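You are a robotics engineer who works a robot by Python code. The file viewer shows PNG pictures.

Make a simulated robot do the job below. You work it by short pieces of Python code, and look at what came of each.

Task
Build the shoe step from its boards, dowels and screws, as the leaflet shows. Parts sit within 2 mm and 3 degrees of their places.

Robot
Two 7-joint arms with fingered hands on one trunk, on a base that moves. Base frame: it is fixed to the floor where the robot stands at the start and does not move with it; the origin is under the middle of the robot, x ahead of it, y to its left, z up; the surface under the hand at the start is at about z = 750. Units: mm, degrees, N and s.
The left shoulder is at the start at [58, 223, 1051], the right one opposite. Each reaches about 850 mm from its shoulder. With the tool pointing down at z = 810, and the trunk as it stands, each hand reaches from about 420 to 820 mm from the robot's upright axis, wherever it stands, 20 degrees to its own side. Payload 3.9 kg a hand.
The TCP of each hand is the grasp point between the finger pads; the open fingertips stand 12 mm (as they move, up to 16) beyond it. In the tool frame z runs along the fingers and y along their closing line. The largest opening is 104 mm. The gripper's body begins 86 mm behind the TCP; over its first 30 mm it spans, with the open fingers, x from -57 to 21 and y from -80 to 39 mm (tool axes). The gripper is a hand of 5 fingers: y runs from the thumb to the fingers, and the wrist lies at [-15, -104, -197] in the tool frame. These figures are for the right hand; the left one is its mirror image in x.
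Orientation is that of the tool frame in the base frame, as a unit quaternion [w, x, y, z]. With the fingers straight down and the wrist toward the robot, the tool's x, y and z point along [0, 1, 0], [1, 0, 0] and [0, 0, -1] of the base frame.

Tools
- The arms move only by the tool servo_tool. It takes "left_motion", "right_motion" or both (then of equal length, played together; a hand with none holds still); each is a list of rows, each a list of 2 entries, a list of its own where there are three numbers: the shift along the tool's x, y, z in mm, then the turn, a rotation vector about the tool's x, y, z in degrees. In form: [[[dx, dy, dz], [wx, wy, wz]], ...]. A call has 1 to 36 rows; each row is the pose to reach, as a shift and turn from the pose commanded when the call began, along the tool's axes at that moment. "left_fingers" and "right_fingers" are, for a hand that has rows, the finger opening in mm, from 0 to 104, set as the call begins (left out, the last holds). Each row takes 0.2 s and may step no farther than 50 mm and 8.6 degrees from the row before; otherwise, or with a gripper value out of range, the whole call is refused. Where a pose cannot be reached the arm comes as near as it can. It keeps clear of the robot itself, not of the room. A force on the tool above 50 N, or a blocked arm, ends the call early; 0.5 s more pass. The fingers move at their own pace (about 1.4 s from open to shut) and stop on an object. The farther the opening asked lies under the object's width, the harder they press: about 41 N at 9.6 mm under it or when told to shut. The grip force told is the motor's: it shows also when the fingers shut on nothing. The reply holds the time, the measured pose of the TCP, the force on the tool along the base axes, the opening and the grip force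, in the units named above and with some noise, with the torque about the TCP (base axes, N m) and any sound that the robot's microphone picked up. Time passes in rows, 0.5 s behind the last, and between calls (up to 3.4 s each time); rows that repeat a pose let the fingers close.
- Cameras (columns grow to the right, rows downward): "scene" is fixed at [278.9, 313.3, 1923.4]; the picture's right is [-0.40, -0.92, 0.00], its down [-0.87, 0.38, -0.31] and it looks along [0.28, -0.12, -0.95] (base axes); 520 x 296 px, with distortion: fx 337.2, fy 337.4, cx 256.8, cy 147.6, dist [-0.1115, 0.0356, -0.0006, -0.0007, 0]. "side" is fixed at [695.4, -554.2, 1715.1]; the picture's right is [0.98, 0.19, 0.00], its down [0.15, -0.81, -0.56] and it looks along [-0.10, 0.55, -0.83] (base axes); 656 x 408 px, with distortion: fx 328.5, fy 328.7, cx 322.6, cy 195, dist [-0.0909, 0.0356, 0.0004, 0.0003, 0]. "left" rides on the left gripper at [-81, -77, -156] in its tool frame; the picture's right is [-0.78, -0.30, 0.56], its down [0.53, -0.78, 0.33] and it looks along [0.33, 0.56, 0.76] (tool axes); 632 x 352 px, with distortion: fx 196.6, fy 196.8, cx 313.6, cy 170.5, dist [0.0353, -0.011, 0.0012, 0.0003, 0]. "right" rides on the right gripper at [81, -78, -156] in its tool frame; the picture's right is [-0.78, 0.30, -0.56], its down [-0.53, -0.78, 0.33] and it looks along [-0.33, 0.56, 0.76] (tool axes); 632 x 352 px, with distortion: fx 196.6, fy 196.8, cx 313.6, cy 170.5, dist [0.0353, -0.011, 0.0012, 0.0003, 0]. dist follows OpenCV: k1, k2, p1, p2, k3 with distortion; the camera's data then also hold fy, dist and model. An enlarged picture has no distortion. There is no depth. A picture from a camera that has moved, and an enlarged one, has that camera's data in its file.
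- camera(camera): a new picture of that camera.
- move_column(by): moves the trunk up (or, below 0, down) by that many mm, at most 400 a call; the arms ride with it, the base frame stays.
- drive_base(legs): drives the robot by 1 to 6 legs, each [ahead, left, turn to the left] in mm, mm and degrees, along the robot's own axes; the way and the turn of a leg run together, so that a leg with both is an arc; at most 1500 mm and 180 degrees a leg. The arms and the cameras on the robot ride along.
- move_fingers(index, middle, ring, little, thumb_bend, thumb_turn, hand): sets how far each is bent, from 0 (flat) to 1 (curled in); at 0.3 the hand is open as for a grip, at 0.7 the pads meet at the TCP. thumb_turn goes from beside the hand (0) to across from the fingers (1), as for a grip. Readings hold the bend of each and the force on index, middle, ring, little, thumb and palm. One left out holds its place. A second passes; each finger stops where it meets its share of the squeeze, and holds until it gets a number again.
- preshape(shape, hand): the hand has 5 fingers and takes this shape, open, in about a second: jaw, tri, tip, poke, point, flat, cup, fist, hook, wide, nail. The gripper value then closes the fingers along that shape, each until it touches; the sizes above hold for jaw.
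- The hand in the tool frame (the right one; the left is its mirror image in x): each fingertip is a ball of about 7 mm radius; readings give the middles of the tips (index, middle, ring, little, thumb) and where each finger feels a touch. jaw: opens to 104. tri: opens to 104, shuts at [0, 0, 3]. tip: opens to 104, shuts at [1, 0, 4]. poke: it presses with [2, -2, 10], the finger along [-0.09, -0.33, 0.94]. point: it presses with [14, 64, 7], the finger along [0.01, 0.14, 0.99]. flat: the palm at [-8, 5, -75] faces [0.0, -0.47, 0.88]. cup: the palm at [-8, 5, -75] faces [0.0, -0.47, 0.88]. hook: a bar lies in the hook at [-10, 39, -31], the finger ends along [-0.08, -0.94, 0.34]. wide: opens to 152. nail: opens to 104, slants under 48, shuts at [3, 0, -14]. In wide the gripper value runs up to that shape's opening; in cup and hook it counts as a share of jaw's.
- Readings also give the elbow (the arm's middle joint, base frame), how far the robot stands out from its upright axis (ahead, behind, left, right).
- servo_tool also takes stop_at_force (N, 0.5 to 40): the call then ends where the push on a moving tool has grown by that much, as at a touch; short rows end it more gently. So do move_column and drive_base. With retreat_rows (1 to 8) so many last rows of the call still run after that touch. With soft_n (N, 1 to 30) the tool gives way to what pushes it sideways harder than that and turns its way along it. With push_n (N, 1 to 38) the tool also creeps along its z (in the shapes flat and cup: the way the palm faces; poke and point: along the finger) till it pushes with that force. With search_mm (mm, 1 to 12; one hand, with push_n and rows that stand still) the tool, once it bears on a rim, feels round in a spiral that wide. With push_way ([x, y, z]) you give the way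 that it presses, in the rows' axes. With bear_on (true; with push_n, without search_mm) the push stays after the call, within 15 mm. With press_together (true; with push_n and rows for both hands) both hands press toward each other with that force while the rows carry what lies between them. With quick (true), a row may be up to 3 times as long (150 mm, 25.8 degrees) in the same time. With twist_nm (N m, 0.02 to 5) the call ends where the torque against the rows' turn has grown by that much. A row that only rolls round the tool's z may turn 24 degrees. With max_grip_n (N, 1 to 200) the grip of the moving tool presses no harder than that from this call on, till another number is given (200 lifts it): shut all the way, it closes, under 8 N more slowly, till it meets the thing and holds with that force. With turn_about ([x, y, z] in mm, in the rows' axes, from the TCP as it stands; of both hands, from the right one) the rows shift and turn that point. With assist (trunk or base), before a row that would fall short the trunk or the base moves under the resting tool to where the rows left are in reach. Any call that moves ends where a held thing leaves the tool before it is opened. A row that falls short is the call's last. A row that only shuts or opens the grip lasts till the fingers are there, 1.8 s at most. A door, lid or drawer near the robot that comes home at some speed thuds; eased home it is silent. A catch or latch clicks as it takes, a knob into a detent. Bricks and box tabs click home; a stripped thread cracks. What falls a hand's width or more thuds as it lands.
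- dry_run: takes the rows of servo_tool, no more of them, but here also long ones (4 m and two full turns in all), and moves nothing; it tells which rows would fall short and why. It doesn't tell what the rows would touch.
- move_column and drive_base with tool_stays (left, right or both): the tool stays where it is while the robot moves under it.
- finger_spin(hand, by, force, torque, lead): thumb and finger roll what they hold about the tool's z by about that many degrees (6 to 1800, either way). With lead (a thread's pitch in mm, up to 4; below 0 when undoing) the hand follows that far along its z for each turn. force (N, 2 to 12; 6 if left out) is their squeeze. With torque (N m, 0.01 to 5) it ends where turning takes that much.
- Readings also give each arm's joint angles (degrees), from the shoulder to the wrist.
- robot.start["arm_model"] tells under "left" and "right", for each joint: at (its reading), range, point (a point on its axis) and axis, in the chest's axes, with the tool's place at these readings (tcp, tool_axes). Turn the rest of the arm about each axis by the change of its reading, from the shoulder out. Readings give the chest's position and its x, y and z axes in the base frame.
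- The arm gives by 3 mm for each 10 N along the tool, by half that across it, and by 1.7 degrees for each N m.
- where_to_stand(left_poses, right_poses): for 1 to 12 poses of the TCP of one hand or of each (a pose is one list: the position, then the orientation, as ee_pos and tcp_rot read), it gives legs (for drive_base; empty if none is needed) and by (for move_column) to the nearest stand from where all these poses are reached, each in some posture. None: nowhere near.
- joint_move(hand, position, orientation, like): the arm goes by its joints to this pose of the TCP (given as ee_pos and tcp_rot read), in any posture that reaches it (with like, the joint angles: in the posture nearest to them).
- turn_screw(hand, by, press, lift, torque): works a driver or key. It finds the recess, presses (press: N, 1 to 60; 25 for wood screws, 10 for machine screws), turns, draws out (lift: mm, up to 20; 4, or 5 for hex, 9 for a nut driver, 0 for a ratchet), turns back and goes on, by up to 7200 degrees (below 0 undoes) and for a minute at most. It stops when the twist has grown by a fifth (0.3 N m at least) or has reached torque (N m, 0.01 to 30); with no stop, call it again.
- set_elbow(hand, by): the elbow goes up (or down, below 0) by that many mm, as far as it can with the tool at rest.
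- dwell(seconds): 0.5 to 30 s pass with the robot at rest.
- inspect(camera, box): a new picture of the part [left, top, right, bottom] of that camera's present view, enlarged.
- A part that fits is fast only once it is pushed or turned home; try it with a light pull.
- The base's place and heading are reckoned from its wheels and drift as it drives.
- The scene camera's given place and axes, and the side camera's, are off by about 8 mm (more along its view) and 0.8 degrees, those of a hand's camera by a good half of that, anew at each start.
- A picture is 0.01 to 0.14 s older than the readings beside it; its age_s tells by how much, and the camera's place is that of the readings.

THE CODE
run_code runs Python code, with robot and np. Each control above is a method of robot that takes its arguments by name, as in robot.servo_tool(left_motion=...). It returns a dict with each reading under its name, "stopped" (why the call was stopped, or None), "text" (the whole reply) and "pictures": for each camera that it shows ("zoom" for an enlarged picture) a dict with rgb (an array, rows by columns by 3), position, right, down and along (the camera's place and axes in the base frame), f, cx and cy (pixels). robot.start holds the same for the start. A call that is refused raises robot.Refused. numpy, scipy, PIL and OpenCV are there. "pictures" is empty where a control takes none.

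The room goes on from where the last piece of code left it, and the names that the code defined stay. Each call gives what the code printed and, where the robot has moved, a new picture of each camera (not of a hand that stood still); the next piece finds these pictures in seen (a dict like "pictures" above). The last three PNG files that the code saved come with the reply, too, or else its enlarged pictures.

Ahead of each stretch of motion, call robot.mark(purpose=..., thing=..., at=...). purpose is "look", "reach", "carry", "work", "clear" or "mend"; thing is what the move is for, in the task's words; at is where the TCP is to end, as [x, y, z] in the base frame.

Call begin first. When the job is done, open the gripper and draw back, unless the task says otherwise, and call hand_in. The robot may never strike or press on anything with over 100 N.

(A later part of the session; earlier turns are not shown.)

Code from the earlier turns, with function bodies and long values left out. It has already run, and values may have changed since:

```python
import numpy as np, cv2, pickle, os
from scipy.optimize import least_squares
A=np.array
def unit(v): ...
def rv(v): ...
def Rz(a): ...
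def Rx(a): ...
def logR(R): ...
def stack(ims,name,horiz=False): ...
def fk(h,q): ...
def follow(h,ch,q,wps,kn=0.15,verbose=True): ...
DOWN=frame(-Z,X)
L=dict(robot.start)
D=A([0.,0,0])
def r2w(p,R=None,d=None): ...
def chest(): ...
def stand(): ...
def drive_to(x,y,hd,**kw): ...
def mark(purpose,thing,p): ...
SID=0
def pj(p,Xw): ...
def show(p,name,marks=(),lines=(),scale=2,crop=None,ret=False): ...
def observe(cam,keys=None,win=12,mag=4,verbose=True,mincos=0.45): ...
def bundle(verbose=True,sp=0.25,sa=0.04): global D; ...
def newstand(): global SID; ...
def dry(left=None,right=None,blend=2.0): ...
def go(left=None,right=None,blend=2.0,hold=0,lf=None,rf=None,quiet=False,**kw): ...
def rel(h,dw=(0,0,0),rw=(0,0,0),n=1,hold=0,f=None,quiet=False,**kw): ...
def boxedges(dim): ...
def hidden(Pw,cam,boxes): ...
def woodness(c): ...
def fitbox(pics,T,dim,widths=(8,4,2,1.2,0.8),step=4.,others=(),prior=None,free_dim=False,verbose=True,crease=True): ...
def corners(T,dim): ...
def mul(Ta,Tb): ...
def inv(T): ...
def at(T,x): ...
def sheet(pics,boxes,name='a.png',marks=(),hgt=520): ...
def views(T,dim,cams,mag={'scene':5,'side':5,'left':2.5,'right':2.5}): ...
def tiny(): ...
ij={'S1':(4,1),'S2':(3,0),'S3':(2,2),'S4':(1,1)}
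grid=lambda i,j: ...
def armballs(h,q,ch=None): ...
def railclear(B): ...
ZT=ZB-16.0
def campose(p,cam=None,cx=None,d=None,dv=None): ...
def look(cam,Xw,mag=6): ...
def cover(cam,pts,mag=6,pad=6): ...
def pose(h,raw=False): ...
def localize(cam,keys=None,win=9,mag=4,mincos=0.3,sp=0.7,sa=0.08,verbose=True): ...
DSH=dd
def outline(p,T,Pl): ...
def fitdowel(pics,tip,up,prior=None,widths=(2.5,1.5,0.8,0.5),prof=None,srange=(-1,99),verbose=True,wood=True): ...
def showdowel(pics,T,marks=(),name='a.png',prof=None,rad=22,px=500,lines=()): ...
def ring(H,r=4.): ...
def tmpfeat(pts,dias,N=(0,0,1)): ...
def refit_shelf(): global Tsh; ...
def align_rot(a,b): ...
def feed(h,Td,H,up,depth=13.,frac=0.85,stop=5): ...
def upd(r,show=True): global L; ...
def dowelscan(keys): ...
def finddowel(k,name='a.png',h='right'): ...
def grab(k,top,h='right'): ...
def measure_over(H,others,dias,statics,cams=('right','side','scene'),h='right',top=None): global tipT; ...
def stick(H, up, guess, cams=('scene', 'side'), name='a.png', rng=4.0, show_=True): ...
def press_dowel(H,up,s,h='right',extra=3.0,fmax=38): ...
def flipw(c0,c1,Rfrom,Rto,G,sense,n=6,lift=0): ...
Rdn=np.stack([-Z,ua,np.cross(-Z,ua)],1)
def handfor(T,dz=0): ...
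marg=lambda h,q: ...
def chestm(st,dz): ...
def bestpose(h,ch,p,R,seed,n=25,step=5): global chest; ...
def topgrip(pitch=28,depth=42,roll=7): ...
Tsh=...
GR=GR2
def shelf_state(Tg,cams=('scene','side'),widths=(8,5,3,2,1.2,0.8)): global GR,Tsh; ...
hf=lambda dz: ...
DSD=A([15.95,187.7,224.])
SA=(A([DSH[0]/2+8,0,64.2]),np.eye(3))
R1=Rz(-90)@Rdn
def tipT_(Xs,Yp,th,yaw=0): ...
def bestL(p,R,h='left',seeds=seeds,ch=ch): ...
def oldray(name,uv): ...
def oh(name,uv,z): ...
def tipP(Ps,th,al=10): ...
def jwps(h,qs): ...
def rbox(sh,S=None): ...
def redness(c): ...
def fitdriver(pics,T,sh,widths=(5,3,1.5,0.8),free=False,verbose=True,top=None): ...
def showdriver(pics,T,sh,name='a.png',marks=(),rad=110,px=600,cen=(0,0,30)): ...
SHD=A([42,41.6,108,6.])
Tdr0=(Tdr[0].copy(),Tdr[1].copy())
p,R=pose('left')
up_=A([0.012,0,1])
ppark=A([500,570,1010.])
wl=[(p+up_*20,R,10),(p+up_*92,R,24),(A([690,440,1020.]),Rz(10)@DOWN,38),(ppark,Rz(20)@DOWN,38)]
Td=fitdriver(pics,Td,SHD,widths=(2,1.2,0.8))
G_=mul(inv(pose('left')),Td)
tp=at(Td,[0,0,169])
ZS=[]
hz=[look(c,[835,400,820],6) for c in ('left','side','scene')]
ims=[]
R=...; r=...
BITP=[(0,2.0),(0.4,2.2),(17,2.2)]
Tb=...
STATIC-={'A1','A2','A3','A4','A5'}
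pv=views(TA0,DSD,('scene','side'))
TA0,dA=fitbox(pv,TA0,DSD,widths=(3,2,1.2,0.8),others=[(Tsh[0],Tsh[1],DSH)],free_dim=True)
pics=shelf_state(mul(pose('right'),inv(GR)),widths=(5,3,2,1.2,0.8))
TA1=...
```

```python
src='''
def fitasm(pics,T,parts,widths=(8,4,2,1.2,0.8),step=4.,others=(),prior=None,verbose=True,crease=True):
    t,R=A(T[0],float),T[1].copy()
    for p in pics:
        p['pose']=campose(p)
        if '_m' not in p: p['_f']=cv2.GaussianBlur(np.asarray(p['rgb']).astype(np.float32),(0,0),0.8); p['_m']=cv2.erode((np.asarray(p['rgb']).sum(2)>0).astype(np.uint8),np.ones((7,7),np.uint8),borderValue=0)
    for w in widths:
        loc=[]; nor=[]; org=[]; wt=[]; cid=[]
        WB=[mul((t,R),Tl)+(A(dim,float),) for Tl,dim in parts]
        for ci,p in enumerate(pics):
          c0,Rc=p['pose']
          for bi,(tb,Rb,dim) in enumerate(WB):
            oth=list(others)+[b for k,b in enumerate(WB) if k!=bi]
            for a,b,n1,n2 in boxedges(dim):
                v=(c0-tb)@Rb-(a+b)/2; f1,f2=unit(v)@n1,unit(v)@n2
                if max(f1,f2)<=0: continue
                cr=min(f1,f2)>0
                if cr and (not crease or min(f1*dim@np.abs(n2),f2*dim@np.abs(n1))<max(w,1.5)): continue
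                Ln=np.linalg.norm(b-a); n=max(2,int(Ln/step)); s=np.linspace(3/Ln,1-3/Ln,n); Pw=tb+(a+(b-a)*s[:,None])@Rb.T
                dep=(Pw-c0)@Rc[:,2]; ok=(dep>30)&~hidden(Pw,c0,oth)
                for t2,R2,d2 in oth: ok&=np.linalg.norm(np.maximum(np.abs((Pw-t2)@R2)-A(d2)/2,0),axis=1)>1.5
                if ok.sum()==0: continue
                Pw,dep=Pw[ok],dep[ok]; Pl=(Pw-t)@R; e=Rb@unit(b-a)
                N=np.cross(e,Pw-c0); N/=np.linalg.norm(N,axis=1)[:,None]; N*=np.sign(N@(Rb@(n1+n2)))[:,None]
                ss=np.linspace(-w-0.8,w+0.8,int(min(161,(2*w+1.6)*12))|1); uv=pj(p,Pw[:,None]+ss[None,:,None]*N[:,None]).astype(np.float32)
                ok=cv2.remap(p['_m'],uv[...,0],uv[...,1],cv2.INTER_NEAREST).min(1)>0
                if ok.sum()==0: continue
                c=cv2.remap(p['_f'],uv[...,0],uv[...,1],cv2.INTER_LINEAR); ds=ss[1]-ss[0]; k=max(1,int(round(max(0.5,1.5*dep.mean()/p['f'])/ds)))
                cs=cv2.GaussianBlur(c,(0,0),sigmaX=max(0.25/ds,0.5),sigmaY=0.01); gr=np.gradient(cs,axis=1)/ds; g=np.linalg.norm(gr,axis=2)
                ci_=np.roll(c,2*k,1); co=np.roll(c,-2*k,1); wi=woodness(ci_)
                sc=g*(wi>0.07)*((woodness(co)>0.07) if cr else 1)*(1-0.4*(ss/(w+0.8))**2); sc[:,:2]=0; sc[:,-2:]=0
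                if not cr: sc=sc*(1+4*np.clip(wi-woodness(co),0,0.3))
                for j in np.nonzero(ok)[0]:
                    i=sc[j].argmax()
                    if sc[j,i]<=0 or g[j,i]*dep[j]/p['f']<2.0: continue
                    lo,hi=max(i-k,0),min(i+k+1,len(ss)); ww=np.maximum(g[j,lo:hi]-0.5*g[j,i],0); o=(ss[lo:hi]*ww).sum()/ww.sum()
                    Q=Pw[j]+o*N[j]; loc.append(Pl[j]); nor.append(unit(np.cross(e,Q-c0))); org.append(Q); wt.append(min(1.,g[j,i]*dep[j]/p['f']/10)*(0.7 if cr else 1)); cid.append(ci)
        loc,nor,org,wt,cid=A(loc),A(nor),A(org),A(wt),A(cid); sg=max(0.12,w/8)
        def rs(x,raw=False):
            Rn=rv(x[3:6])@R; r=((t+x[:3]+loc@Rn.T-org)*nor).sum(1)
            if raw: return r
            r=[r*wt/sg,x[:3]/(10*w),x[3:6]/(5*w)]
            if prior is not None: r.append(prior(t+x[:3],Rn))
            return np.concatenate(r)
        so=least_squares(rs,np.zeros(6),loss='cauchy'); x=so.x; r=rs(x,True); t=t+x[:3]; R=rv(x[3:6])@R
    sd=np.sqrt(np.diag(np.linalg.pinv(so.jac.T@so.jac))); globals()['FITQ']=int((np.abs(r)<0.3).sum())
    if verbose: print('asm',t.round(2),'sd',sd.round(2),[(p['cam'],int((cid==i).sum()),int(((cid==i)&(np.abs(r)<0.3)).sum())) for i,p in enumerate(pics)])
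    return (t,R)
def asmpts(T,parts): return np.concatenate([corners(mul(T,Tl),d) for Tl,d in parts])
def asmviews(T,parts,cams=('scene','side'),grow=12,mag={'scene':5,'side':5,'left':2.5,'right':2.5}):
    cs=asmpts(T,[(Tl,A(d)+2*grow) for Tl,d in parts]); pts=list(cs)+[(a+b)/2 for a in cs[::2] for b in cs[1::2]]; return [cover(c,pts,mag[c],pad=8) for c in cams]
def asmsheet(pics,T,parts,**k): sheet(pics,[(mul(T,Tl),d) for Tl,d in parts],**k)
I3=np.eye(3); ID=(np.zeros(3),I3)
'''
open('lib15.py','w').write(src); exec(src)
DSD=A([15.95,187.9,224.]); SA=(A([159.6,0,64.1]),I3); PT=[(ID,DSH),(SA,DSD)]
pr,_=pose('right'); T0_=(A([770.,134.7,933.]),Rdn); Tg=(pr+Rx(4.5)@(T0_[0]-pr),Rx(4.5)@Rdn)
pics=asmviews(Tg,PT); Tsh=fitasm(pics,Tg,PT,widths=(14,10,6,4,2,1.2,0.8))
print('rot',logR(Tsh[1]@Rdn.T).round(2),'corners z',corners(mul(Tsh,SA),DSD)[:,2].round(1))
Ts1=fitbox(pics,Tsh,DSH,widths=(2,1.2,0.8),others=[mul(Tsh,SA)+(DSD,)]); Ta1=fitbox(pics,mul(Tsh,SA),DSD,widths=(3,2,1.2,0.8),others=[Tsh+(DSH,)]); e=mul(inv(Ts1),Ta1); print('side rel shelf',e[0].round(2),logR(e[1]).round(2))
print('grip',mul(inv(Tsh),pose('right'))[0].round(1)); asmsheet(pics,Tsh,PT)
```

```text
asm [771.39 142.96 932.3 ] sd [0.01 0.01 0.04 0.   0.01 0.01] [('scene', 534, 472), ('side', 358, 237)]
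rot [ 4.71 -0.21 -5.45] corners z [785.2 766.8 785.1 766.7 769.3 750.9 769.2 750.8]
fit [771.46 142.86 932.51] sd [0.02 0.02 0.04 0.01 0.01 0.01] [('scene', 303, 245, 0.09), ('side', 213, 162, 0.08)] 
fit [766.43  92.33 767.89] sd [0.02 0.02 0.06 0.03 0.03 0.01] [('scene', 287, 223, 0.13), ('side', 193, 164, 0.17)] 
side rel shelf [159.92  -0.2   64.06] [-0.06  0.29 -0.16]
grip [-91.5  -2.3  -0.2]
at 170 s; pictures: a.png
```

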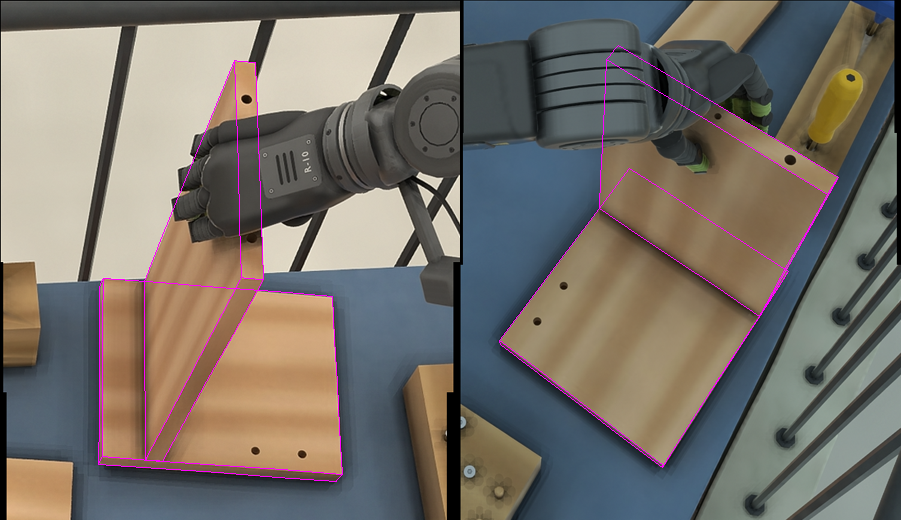

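```python
pr,Rr=pose('right'); GRh=mul(inv(Tsh),(pr,Rr))
Rfl=Rz(-5.45)@Rdn; Tfl=(pr+Rfl@Tsh[1].T@(Tsh[0]-pr),Rfl); GR=mul(inv(Tfl),(pr,Rr)); print(GR[0],GR[1].round(3))
def showarm(h,ch,q,wps,kn=0.15):
    w,log=follow(h,ch,q,wps,kn,verbose=False); pc,Rc=ch
    for (p,R,*_),q in zip(wps,log):
        pts=fk(h,q)[2]; print('  ',A(p).round(),q.round().astype(int),'marg',round(marg(h,q)),'elbow',(pc+Rc@pts[3]).round(),'wrist',(pc+Rc@pts[5]).round(),'rail',round(railclear(armballs(h,q,ch))))
    print('  worst',round(w,1)); return log[-1]
Yp=322; Xs=525
def carry(dy,zl=42):
    Te=tipP([Xs,Yp-dy],0,0); Te=(Te[0]+[0,0,zl],Te[1]); pe,Re=mul(Te,GR); wv=logR(Re@Rr.T)
    return [(pr+[-12,0,22],Rr)]+[(A([*(pr+(pe-pr)*f)[:2],pe[2]]),rv(wv*g)@Rr) for f,g in ((.4,.3),(.75,.68),(1,1))]
for dz in (20,100):
    print('trunk',dz)
    q=showarm('right',chestm(stand(),dz),L['right_joint angles'],[pose('right')]+carry(228))
    q=showarm('right',chestm([84,350,0],dz),q,[mul(tipP([Xs,Yp],th,0),GR) for th in (0,20,45,70,90)])
    for st in ([50,122,-20],[50,170,-27],[84,300,0]):
        print(' stand',st); q2=showarm('right',chestm(st,dz),q,[mul(tipP([Xs,Yp],90,0),GR)])
        if st[2]: 
            for yw in (-30,-50):
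                showarm('left',chestm(st,dz),[90,10,-60,60,50,-70,20],[(grid(*ij['S4'])+[0,0,z],Rz(yw)@DOWN) for z in (158,230)])
r=dry(right=carry(228))
```

```text
[-91.45  -2.28  -0.17] [[ 0.45  0.04  0.89]
 [-0.86 -0.26  0.44]
 [ 0.25 -0.96 -0.08]]
trunk 20
   [ 768.  136. 1023.] [105   5 -69  40 100 -73 -75] marg 28 elbow [ 459. -113. 1117.] wrist [ 710.   29. 1211.] rail 178
   [ 756.  136. 1045.] [106   7 -67  44  99 -75 -72] marg 30 elbow [ 458. -121. 1125.] wrist [ 698.   29. 1233.] rail 192
   [ 671.  158. 1051.] [109  16 -75  81  80 -71 -15] marg 39 elbow [ 448. -172. 1138.] wrist [ 573.   86. 1238.] rail 179
   [ 586.  177. 1051.] [121   9 -86  95  72 -86  36] marg 29 elbow [ 434. -131. 1203.] wrist [ 464.  168. 1238.] rail 236
   [ 525.  190. 1051.] [135  -3 -96  92  87 -96  66] marg 19 elbow [ 397.  -63. 1266.] wrist [ 413.  238. 1238.] rail 270
  worst 0.0
   [ 525.  418. 1009.] [ 133   -4 -100   95   85  -93   71] marg 19 elbow [ 406.  169. 1255.] wrist [ 413.  466. 1196.] rail 390
   [ 525.  324. 1026.] [129  26 -93 118  79 -84  77] marg 26 elbow [ 397.    2. 1228.] wrist [ 413.  305. 1218.] rail 375
   [ 525.  207. 1001.] [109  65 -81 132  75 -63  66] marg 12 elbow [ 288. -161. 1106.] wrist [ 413.  108. 1167.] rail 175
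   [525. 111. 928.] [ 82  90 -81 124 111 -22  19] marg 20 elbow [ 153. -200. 1071.] wrist [ 413.  -48. 1038.] rail 127
   [525.  63. 846.] [ 130   96 -144  114  161  -23  -32] marg 3 elbow [ 123. -199. 1047.] wrist [ 395. -114.  943.] rail 122
  worst 31.5
 stand [50, 122, -20]
   [525.  63. 846.] [  81   32 -101  101  115    6   19] marg 43 elbow [ 227. -346.  984.] wrist [ 413. -125.  894.] rail -28
  worst 0.1
   [ 619. -130.  963.] [101   8 -78  73  59 -81  54] marg 31 elbow [ 491.  227. 1094.] wrist [ 536.  -65. 1161.] rail 208
   [ 619. -130. 1035.] [111   6 -79  67  68 -83  51] marg 29 elbow [ 481.  220. 1146.] wrist [ 536.  -65. 1233.] rail 226
  worst 0.0
   [ 619. -130.  963.] [ 97  10 -72  72  65 -75  30] marg 33 elbow [ 495.  242. 1075.] wrist [ 564.  -41. 1161.] rail 206
   [ 619. -130. 1035.] [107   9 -72  66  73 -78  27] marg 32 elbow [ 488.  233. 1126.] wrist [ 564.  -41. 1233.] rail 220
  worst 0.0
 stand [50, 170, -27]
   [525.  63. 846.] [ 61  27 -72  94 107 -20  11] marg 50 elbow [ 153. -280.  897.] wrist [ 413. -125.  894.] rail 55
  worst 0.0
   [ 619. -130.  963.] [101   9 -78  70  57 -82  56] marg 32 elbow [ 503.  228. 1093.] wrist [ 536.  -65. 1161.] rail 208
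   [ 619. -130. 1035.] [110   7 -79  64  66 -84  52] marg 30 elbow [ 493.  222. 1145.] wrist [ 536.  -65. 1233.] rail 226
  worst 0.0
   [ 619. -130.  963.] [ 97  12 -71  70  63 -76  33] marg 35 elbow [ 510.  245. 1074.] wrist [ 564.  -41. 1161.] rail 206
   [ 619. -130. 1035.] [106  10 -72  64  70 -79  30] marg 33 elbow [ 502.  236. 1125.] wrist [ 564.  -41. 1233.] rail 220
  worst 0.0
 stand [84, 300, 0]
   [525.  63. 846.] [ 127   91 -144  121  161  -12  -30] marg 3 elbow [ 151. -250. 1063.] wrist [ 397. -114.  950.] rail 77
  worst 34.4
trunk 100
   [ 768.  136. 1023.] [ 92   2 -68  31  98 -68 -84] marg 25 elbow [ 436.  -92. 1161.] wrist [ 710.   29. 1211.] rail 178
   [ 756.  136. 1045.] [ 93   5 -67  38  97 -70 -79] marg 28 elbow [ 436. -108. 1165.] wrist [ 698.   29. 1233.] rail 192
   [ 671.  158. 1051.] [ 94  16 -76  81  72 -65 -17] marg 39 elbow [ 429. -171. 1166.] wrist [ 573.   86. 1238.] rail 195
   [ 586.  177. 1051.] [103   9 -87  96  59 -84  36] marg 31 elbow [ 430. -132. 1215.] wrist [ 464.  168. 1238.] rail 255
   [ 525.  190. 1051.] [117  -4 -99  93  75 -94  70] marg 19 elbow [ 406.  -61. 1289.] wrist [ 413.  238. 1238.] rail 299
  worst 0.1
   [ 525.  418. 1009.] [ 116   -5 -105   95   73  -90   75] marg 18 elbow [ 411.  174. 1278.] wrist [ 413.  466. 1196.] rail 390
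   [ 525.  324. 1026.] [113  25 -99 119  65 -80  80] marg 25 elbow [ 396.    5. 1260.] wrist [ 413.  305. 1218.] rail 393
   [ 525.  207. 1001.] [ 93  64 -88 130  60 -54  68] marg 14 elbow [ 270. -159. 1157.] wrist [ 413.  108. 1167.] rail 200
   [525. 111. 928.] [ 63  83 -81 116 120 -13   0] marg 28 elbow [ 164. -195. 1129.] wrist [ 413.  -48. 1038.] rail 155
   [525.  63. 846.] [ -1  53  -7  90 135 -44 -30] marg 29 elbow [ 117. -132.  955.] wrist [ 413. -125.  894.] rail 186
  worst 0.2
 stand [50, 122, -20]
   [525.  63. 846.] [ 35  19 -51  85  94 -28   1] marg 42 elbow [ 133. -240.  895.] wrist [ 413. -125.  894.] rail 95
  worst 0.0
   [ 619. -130.  963.] [ 85   6 -76  67  49 -75  51] marg 29 elbow [ 461.  225. 1116.] wrist [ 536.  -65. 1161.] rail 208
   [ 619. -130. 1035.] [ 94   5 -76  65  57 -79  49] marg 28 elbow [ 462.  221. 1165.] wrist [ 536.  -65. 1233.] rail 226
  worst 0.0
   [ 619. -130.  963.] [ 83   8 -71  66  58 -68  26] marg 31 elbow [ 464.  240. 1105.] wrist [ 564.  -41. 1161.] rail 206
   [ 619. -130. 1035.] [ 91   8 -70  64  64 -72  25] marg 31 elbow [ 467.  235. 1151.] wrist [ 564.  -41. 1233.] rail 220
  worst 0.0
 stand [50, 170, -27]
   [525.  63. 846.] [ 36  12 -45  76  99 -40  -9] marg 35 elbow [ 114. -175.  894.] wrist [ 413. -125.  894.] rail 160
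  worst 0.0
   [ 619. -130.  963.] [ 85   7 -75  64  47 -76  53] marg 30 elbow [ 473.  228. 1117.] wrist [ 536.  -65. 1161.] rail 208
   [ 619. -130. 1035.] [ 94   6 -75  62  55 -80  51] marg 29 elbow [ 474.  224. 1165.] wrist [ 536.  -65. 1233.] rail 226
  worst 0.0
   [ 619. -130.  963.] [ 83  10 -70  63  55 -69  29] marg 33 elbow [ 478.  245. 1106.] wrist [ 564.  -41. 1161.] rail 206
   [ 619. -130. 1035.] [ 91   9 -70  61  62 -73  27] marg 32 elbow [ 480.  239. 1151.] wrist [ 564.  -41. 1233.] rail 220
  worst 0.0
 stand [84, 300, 0]
   [525.  63. 846.] [ -1  35   5  97 107 -52 -14] marg 47 elbow [ 110. -111.  888.] wrist [ 413. -125.  894.] rail 215
  worst 0.0
rows 14 every row is in reach
right fingertips at the last pose, as now bent (base frame): [[576.0, -9.0, 1044.0], [572.0, -23.0, 1053.0], [567.0, -35.0, 1064.0], [568.0, -44.0, 1080.0], [551.0, -8.0, 1048.0]]
at 170 s; pictures: scene, side
```

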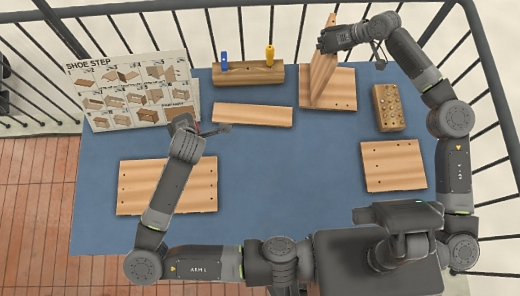

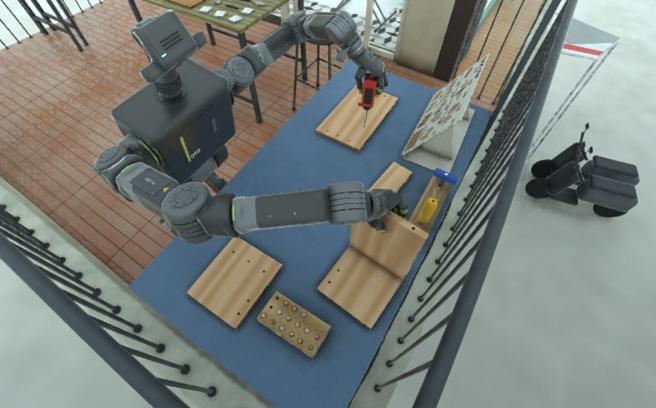

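```python
wr=[w+(v,5.) for w,v in zip(carry(228,44),(12,28,28,22))]
mark('carry','shelf with left side',mul(tipP([Xs,Yp],0,0),GR)[0])
go(right=wr,blend=2.0,hold=1)
def asm_state(Tg,parts,widths=(10,6,4,2,1.2,0.8),cams=('scene','side'),show_=True):
    pics=asmviews(Tg,parts,cams); T=fitasm(pics,Tg,parts,widths=widths)
    if show_: asmsheet(pics,T,parts)
    return T
Tsh=asm_state(mul(pose('right'),inv(GRh)),PT); GRh=mul(inv(Tsh),pose('right'))
print('rot',logR(Tsh[1]@R1.T).round(2),'corners',corners(mul(Tsh,SA),DSD)[4:].round(1),'grip',GRh[0].round(1))
```

```text
t=175.0 stopped=None | right joints allow a turn about the tool's z of: [30.0, -130.0]
  R [ 525.6  190.  1051.2] z [ 0.08 -0.44 -0.89] y [ 0.97  0.25 -0.04] F [-0.  -0.5 -4.8] M [ 0.01 -0.14  0.01] gap 7.0 grip 40.6 q [ 143   -5 -104   91   95  -87   66]
asm [532.77 188.16 959.89] sd [0.01 0.02 0.03 0.01 0.   0.01] [('scene', 419, 337), ('side', 525, 404)]
rot [ 0.47 -4.42  2.79] corners [[589.  285.9 797.1]
 [365.9 275.5 779.8]
 [597.8  98.2 795.9]
 [374.7  87.9 778.6]] grip [-91.6  -2.8  -0. ]
at 175 s; pictures: scene, right, side, a.png
```

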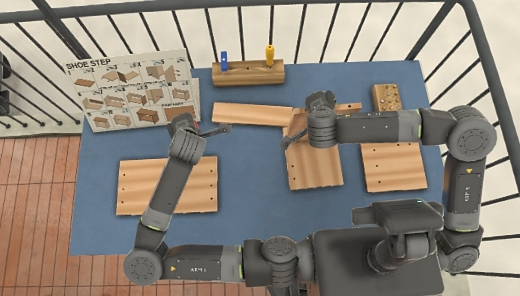

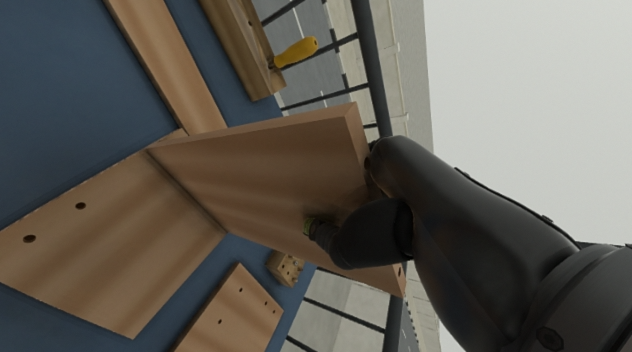

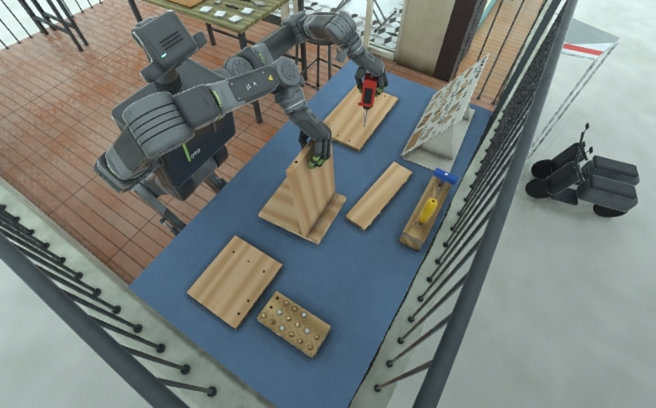

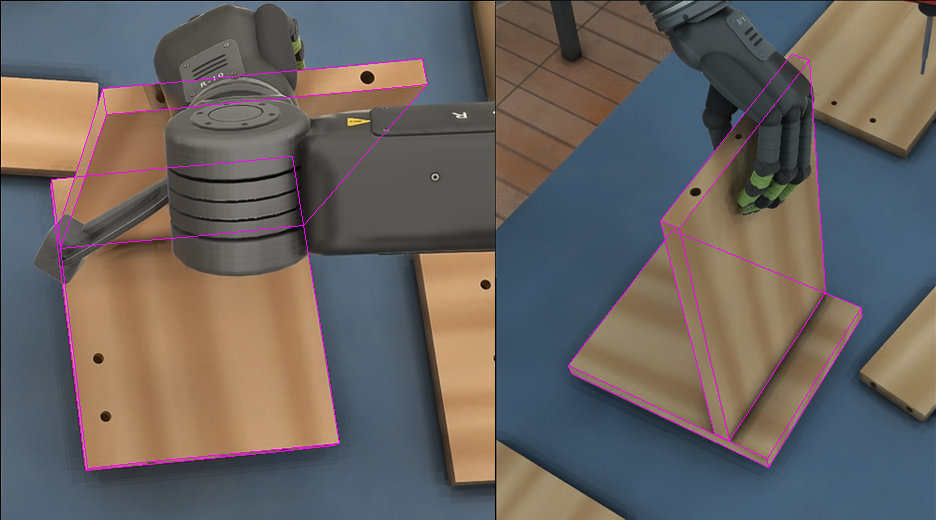

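```python
drive_to(82,345,0); newstand()
for h in ('left','right'): o=observe(h,win=14,mag=4,mincos=0.3,verbose=False); print(h,list(o))
bundle(sp=0.7,sa=0.08,verbose=False); print(D,stand())
Tsh=asm_state(mul(pose('right'),inv(GRh)),PT); GRh=mul(inv(Tsh),pose('right'))
print('rot',logR(Tsh[1]@R1.T).round(2),'corners',corners(mul(Tsh,SA),DSD)[4:].round(1),'grip',GRh[0].round(1))
```

```text
t=177.2 stopped=None | 
  L [ 494.2  793.  1008.2] z [ 0. -0. -1.] y [0.94 0.35 0.  ] F [ 0.1  1.1 -3.1] M [-0.03 -0.01 -0.01] gap 26.5 grip 41.2 q [ 55  90 -20 118  76 -88  45]
  R [ 522.4  413.1 1052.5] z [ 0.08 -0.45 -0.89] y [ 0.96  0.26 -0.04] F [ 0.6  0.2 -4.6] M [-0.02 -0.12 -0.04] gap 8.0 grip 40.8 q [ 143   -5 -104   91   95  -87   66]
stand [ 76.04 339.61   0.18]
left ['T1', 'T2', 'T3', 'T4']
right ['B1', 'B4', 'K', 'T4']
[-1.43 -1.94 -0.28] [ 77.54 340.1    0.12]
asm [531.7  410.47 960.17] sd [0.01 0.04 0.04 0.01 0.01 0.01] [('scene', 237, 161), ('side', 521, 381)]
rot [ 0.25 -5.23  1.82] corners [[591.8 506.8 798. ]
 [368.9 500.2 777.5]
 [597.4 319.  797.4]
 [374.5 312.3 776.9]] grip [-92.2  -2.9  -0.2]
at 177 s; pictures: scene, right, left, side, a.png
```

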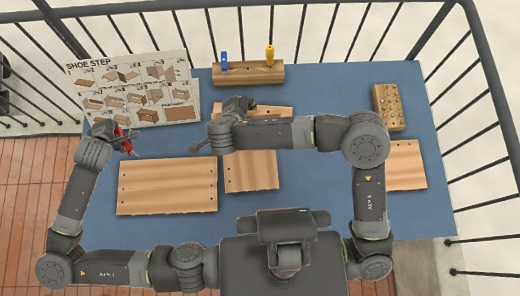

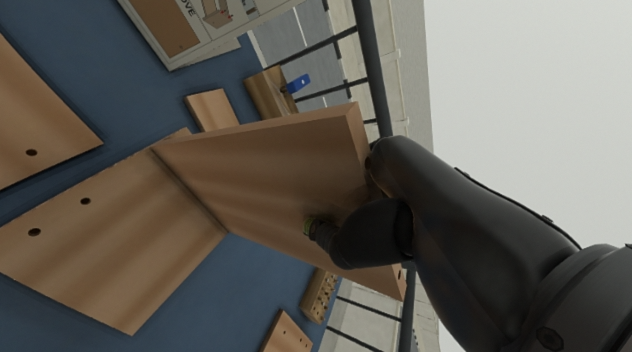

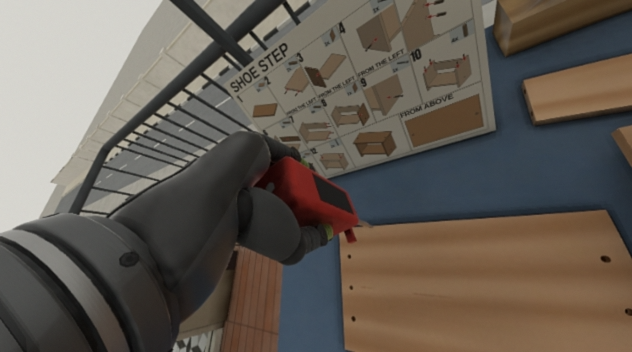

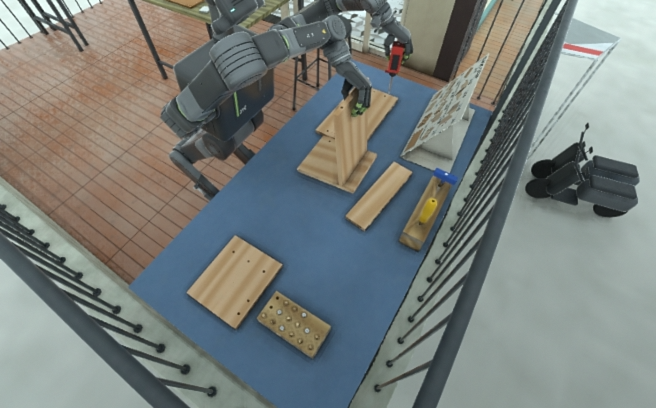

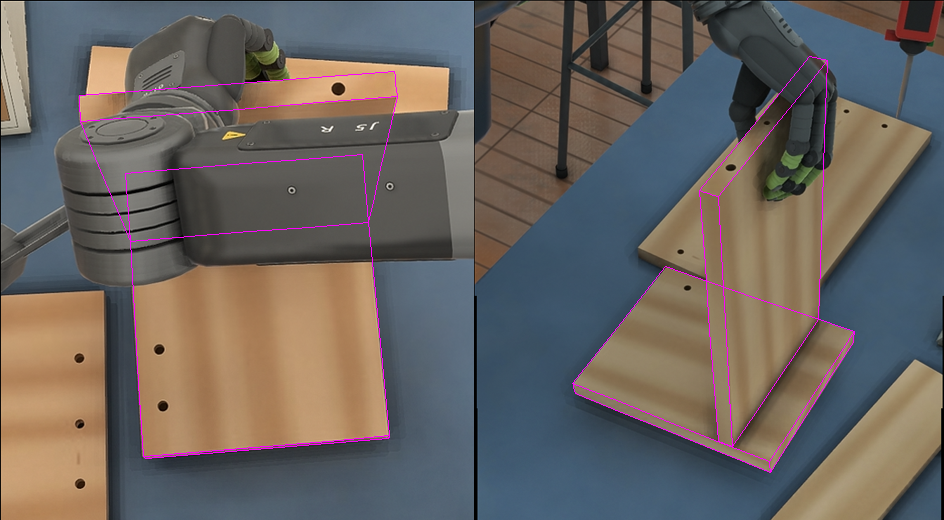

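```python
alT=1.8; cw=corners(mul(Tsh,SA),DSD)[4:]; wend=(cw[1]+cw[3])/2
Rfl=Rz(alT)@R1; Tfl=(A([wend[0],wend[1],ZT])-Rfl@A([167.6,0,176.1]),Rfl); Pf=at(Tfl,[167.6,93.85,0]); print(Tfl[0],Pf)
pr,Rr=pose('right'); GR=(GRh[0].copy(),Rfl.T@Rr); print(GR[1].round(3))
def tipw(th,dz=0,Pf_=None): p,R=mul(tipP(Pf if Pf_ is None else Pf_,th,alT),GR); return p+[0,0,dz],R
w1=[(pr+[0,0,-26],Rr,12),tipw(0,-3.5)+(9,)]+[tipw(th,-3.5)+(22,5.) for th in range(10,51,10)]
w2=[tipw(th,-3.5)+(22,5.) for th in range(60,91,10)]
print([w[0].round().tolist() for w in w1+w2])
r=dry(right=w1+w2)
showarm('right',chest(),L['right_joint angles'],[pose('right')]+[w[:2] for w in w1+w2],kn=0.03); tiny()
```

```text
[547.69 411.43 917.17] [550.45 317.63 749.57]
[[ 0.45  0.04  0.89]
 [-0.86 -0.23  0.45]
 [ 0.22 -0.97 -0.07]]
[[523.0, 413.0, 1026.0], [548.0, 414.0, 1006.0], [549.0, 368.0, 1019.0], [551.0, 320.0, 1023.0], [552.0, 272.0, 1019.0], [554.0, 225.0, 1007.0], [555.0, 181.0, 987.0], [556.0, 141.0, 960.0], [557.0, 107.0, 926.0], [558.0, 79.0, 886.0], [559.0, 58.0, 843.0]]
rows 28 every row is in reach
right fingertips at the last pose, as now bent (base frame): [[559.0, -145.0, 845.0], [557.0, -151.0, 833.0], [553.0, -162.0, 818.0], [552.0, -180.0, 810.0], [535.0, -141.0, 839.0]]
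   [ 523.  413. 1052.] [ 139   -4 -100   91   91  -91   66] marg 19 elbow [ 379.  163. 1284.] wrist [ 410.  461. 1239.] rail 400
   [ 523.  413. 1026.] [ 137   -4 -102   93   89  -90   69] marg 19 elbow [ 387.  165. 1274.] wrist [ 410.  461. 1213.] rail 395
   [ 548.  414. 1006.] [ 133   -5 -104   90   85  -88   68] marg 18 elbow [ 399.  168. 1256.] wrist [ 435.  462. 1193.] rail 368
   [ 549.  368. 1019.] [ 133   10 -101  103   83  -83   72] marg 32 elbow [ 401.   85. 1256.] wrist [ 437.  382. 1212.] rail 368
   [ 551.  320. 1023.] [131  25 -99 112  80 -78  73] marg 32 elbow [ 391.    2. 1236.] wrist [ 440.  300. 1217.] rail 367
   [ 552.  272. 1019.] [127  40 -96 119  77 -71  71] marg 25 elbow [ 365.  -74. 1198.] wrist [ 442.  219. 1207.] rail 294
   [ 554.  225. 1007.] [121  55 -94 124  77 -62  66] marg 20 elbow [ 323. -135. 1151.] wrist [ 445.  140. 1184.] rail 218
   [555. 181. 987.] [113  68 -92 125  80 -51  58] marg 19 elbow [ 269. -175. 1110.] wrist [ 447.   67. 1147.] rail 164
   [556. 141. 960.] [105  78 -93 122  89 -37  44] marg 22 elbow [ 220. -196. 1083.] wrist [ 449.    1. 1098.] rail 135
   [557. 107. 926.] [ 95  84 -93 117 115 -25  17] marg 27 elbow [ 188. -203. 1069.] wrist [ 451.  -55. 1038.] rail 124
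   [558.  79. 886.] [ 78  84 -87 108 159 -23 -29] marg 5 elbow [ 181. -204. 1056.] wrist [ 452. -100.  969.] rail 120
   [559.  58. 843.] [ 17  73 -27  97 159 -35 -34] marg 5 elbow [ 167. -191.  973.] wrist [ 453. -132.  894.] rail 127
  worst 0.0
at 177 s; pictures: scene, side
```

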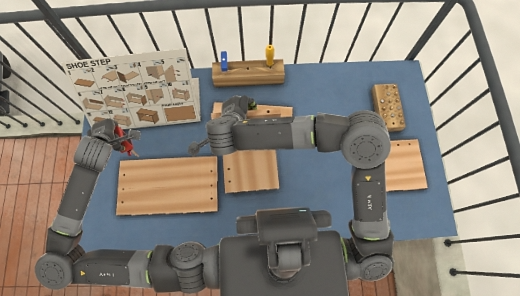

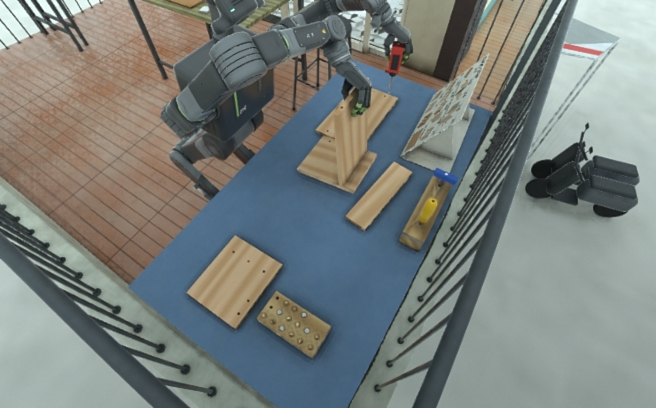

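```python
mark('carry','shelf with left side',w2[-1][0])
go(right=w1,blend=1.5)
Tg=tipP(Pf,50,alT); Tsh=asm_state(Tg,PT,widths=(14,10,6,4,2,1.2,0.8)); G2=mul(inv(Tsh),pose('right'))
print('rot',logR(Tsh[1]@Tg[1].T).round(2),'corners',corners(mul(Tsh,SA),DSD)[6:].round(1),'grip',G2[0].round(1),logR(G2[1]@GR[1].T).round(1),'elbow',r2w(L['right_elbow']).round())
```

```text
t=181.5 stopped=None | right joints allow a turn about the tool's z of: [130.0, -210.0]
  R [553.8 175.6 993.7] z [ 0.07  0.4  -0.92] y [0.97 0.2  0.16] F [-3.1 -6.2 11.7] M [-0.09  0.2  -0.14] gap 8.3 grip 41.1 q [110  68 -87 125  79 -53  58]
asm [553.37 242.08 932.07] sd [0.01 0.02 0.02 0.01 0.01 0.01] [('scene', 519, 461), ('side', 519, 459)]
rot [-2.31 -0.   -0.06] corners [[599.  304.1 749.7]
 [375.1 297.6 750.3]] grip [-90.6  -0.8   1.6] [-0.2  0.9 -2.2] elbow [ 268. -178. 1101.]
at 182 s; pictures: scene, right, side, a.png
```

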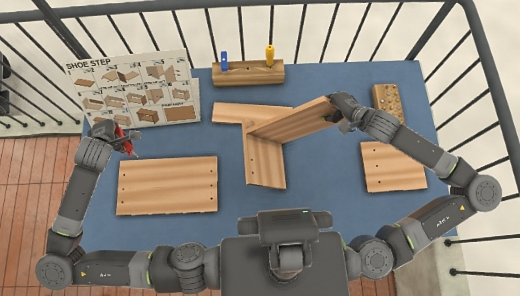

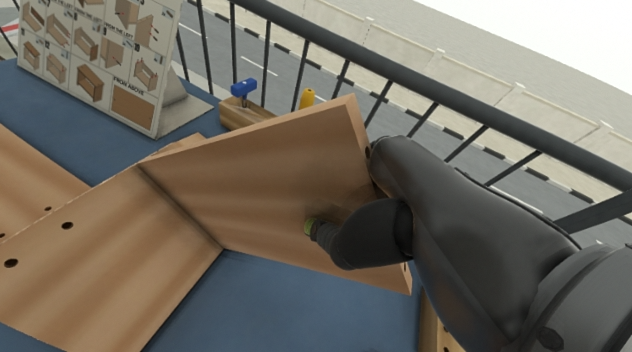

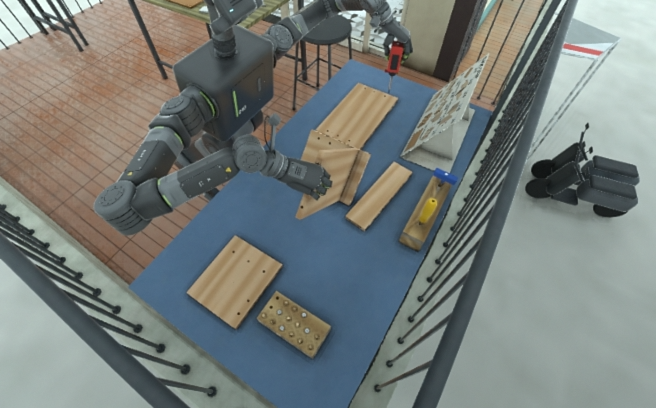

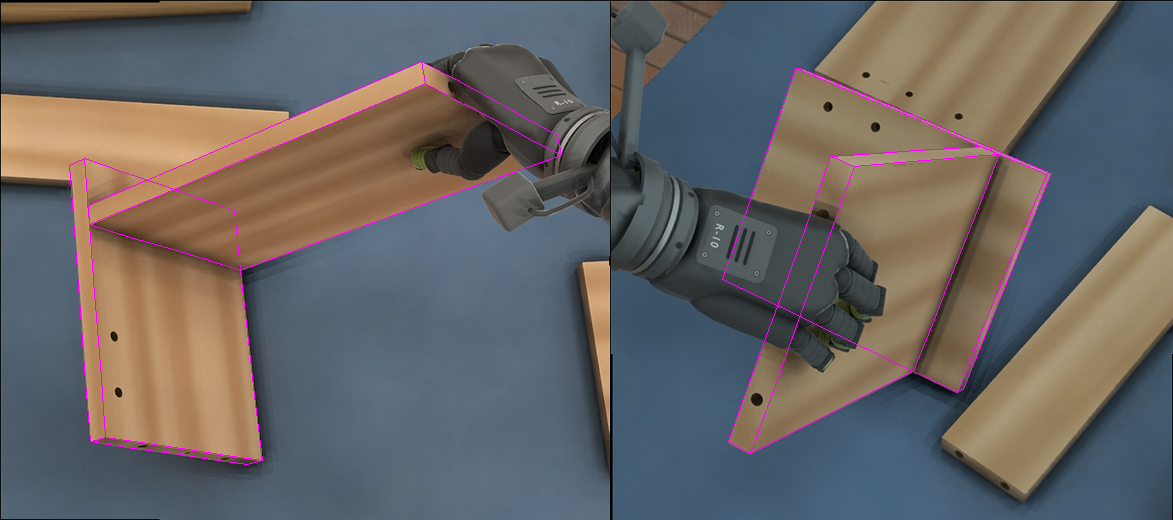

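```python
pcmd=tipw(50,2.0)[0]; off=pose('right')[0]-pcmd; print(off)
cw=corners(mul(Tsh,SA),DSD)[6:]; Pf=at(Tsh,[167.6,93.85,0]); print(Pf)
GR=(G2[0].copy(),GR[1])
w2=[(tipw(th,dz)[0]+off,tipw(th)[1],v,4.5) for th,dz,v in ((57,2,20),(65,2,20),(73,2,20),(81,2,20),(87,1.5,16),(90,-0.5,7))]
r=dry(right=w2)
if 'every row' in r['text']:
    go(right=w2,blend=1.5,hold=1)
    Tg=tipP(Pf,90,alT); Tsh=asm_state(Tg,PT,widths=(14,10,6,4,2,1.2,0.8)); G2=mul(inv(Tsh),pose('right'))
    print('rot',logR(Tsh[1]@Tg[1].T).round(2),'z',np.sort(asmpts(Tsh,PT)[:,2])[:8].round(1),'grip',G2[0].round(1),logR(G2[1]@GR[1].T).round(1),'elbow',r2w(L['right_elbow']).round(),L['right_finger forces'])
```

```text
[-1.3  -5.28  1.04]
[551.13 302.81 749.85]
rows 15 every row is in reach
right fingertips at the last pose, as now bent (base frame): [[553.0, -156.0, 841.0], [552.0, -162.0, 829.0], [549.0, -172.0, 813.0], [546.0, -191.0, 805.0], [529.0, -153.0, 833.0]]
t=185.5 stopped=None | right joints allow a turn about the tool's z of: [20.0, -100.0]
  R [556.4  45.6 846.2] z [ 0.02  0.9  -0.44] y [0.97 0.08 0.22] F [-1.6  2.5 13.3] M [ 0.02 -0.06 -0.05] gap 8.4 grip 41.5 q [ 18  74 -28  95 162 -38 -36]
asm [554.86 137.79 844.47] sd [0.01 0.01 0.02 0.01 0.   0.  ] [('scene', 566, 497), ('side', 512, 492)]
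rot [-0.01 -0.15 -0.28] z [750.4 750.4 750.5 750.5 750.6 750.6 750.7 750.7] grip [-92.2  -1.7   0.9] [ 0.4 -1.1 -0.4] elbow [ 167. -196.  981.] [22.9, 10.8, 5.5, 0.0, 39.6, 0.3]
at 186 s; pictures: scene, right, side, a.png
```

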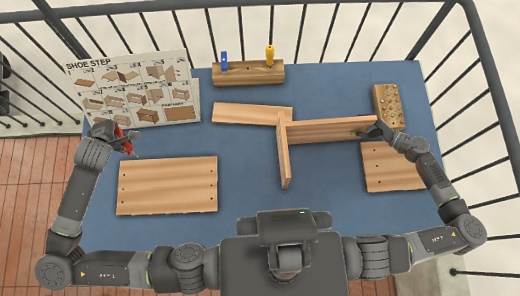

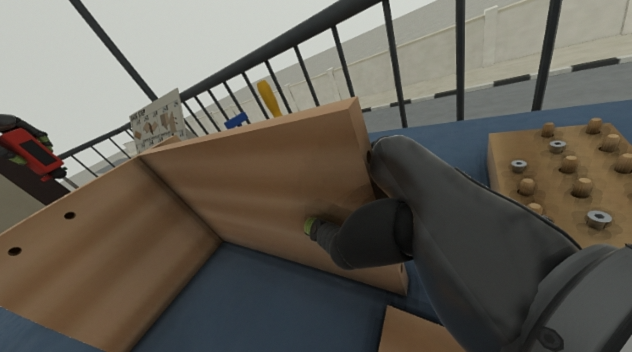

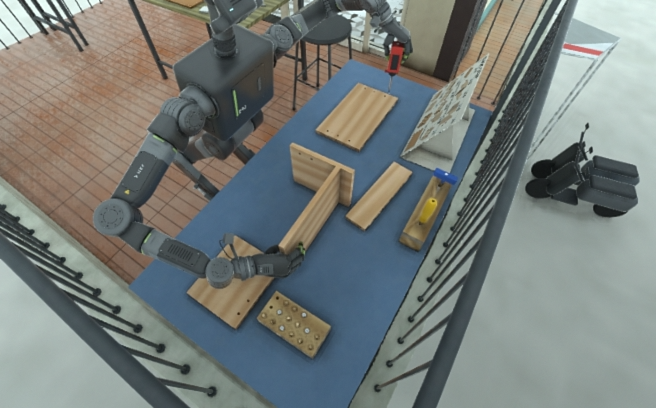

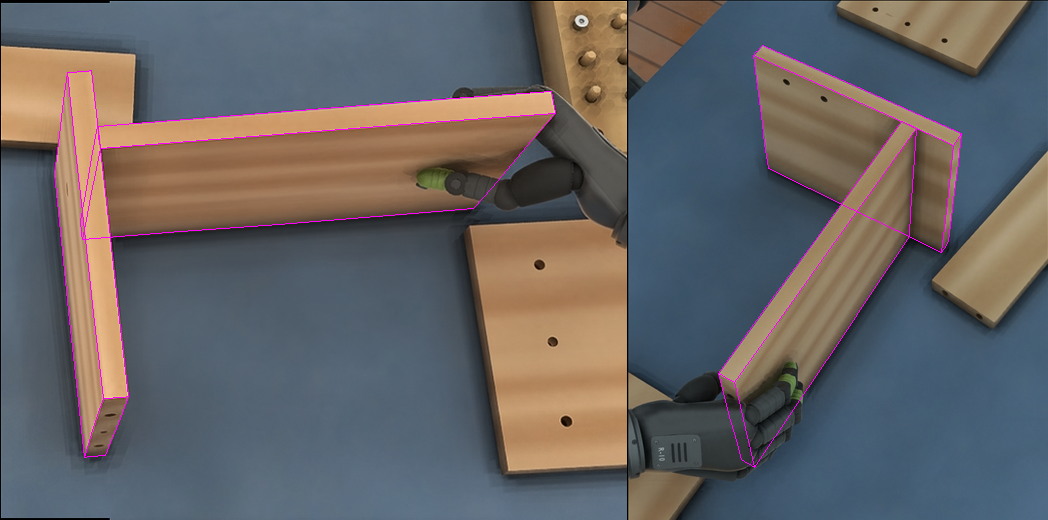

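```python
z=dict(robot.inspect(camera='side',box=[150,70,310,220])['pictures']['zoom'],cam='side',sid=SID)
st=stand(); ln=[]
for zz,dx in ((750,60),(750,0)):
    ln.append([A([st[0]+dx,st[1]+y,zz]) for y in (-120,0,120)])
im=show(z,None,lines=ln,marks=[A([st[0]+60,st[1],750])],scale=2.2); im.save('a.png'); print(z['rgb'].shape)
```

```text
(412, 656, 3)
at 186 s; pictures: a.png
```

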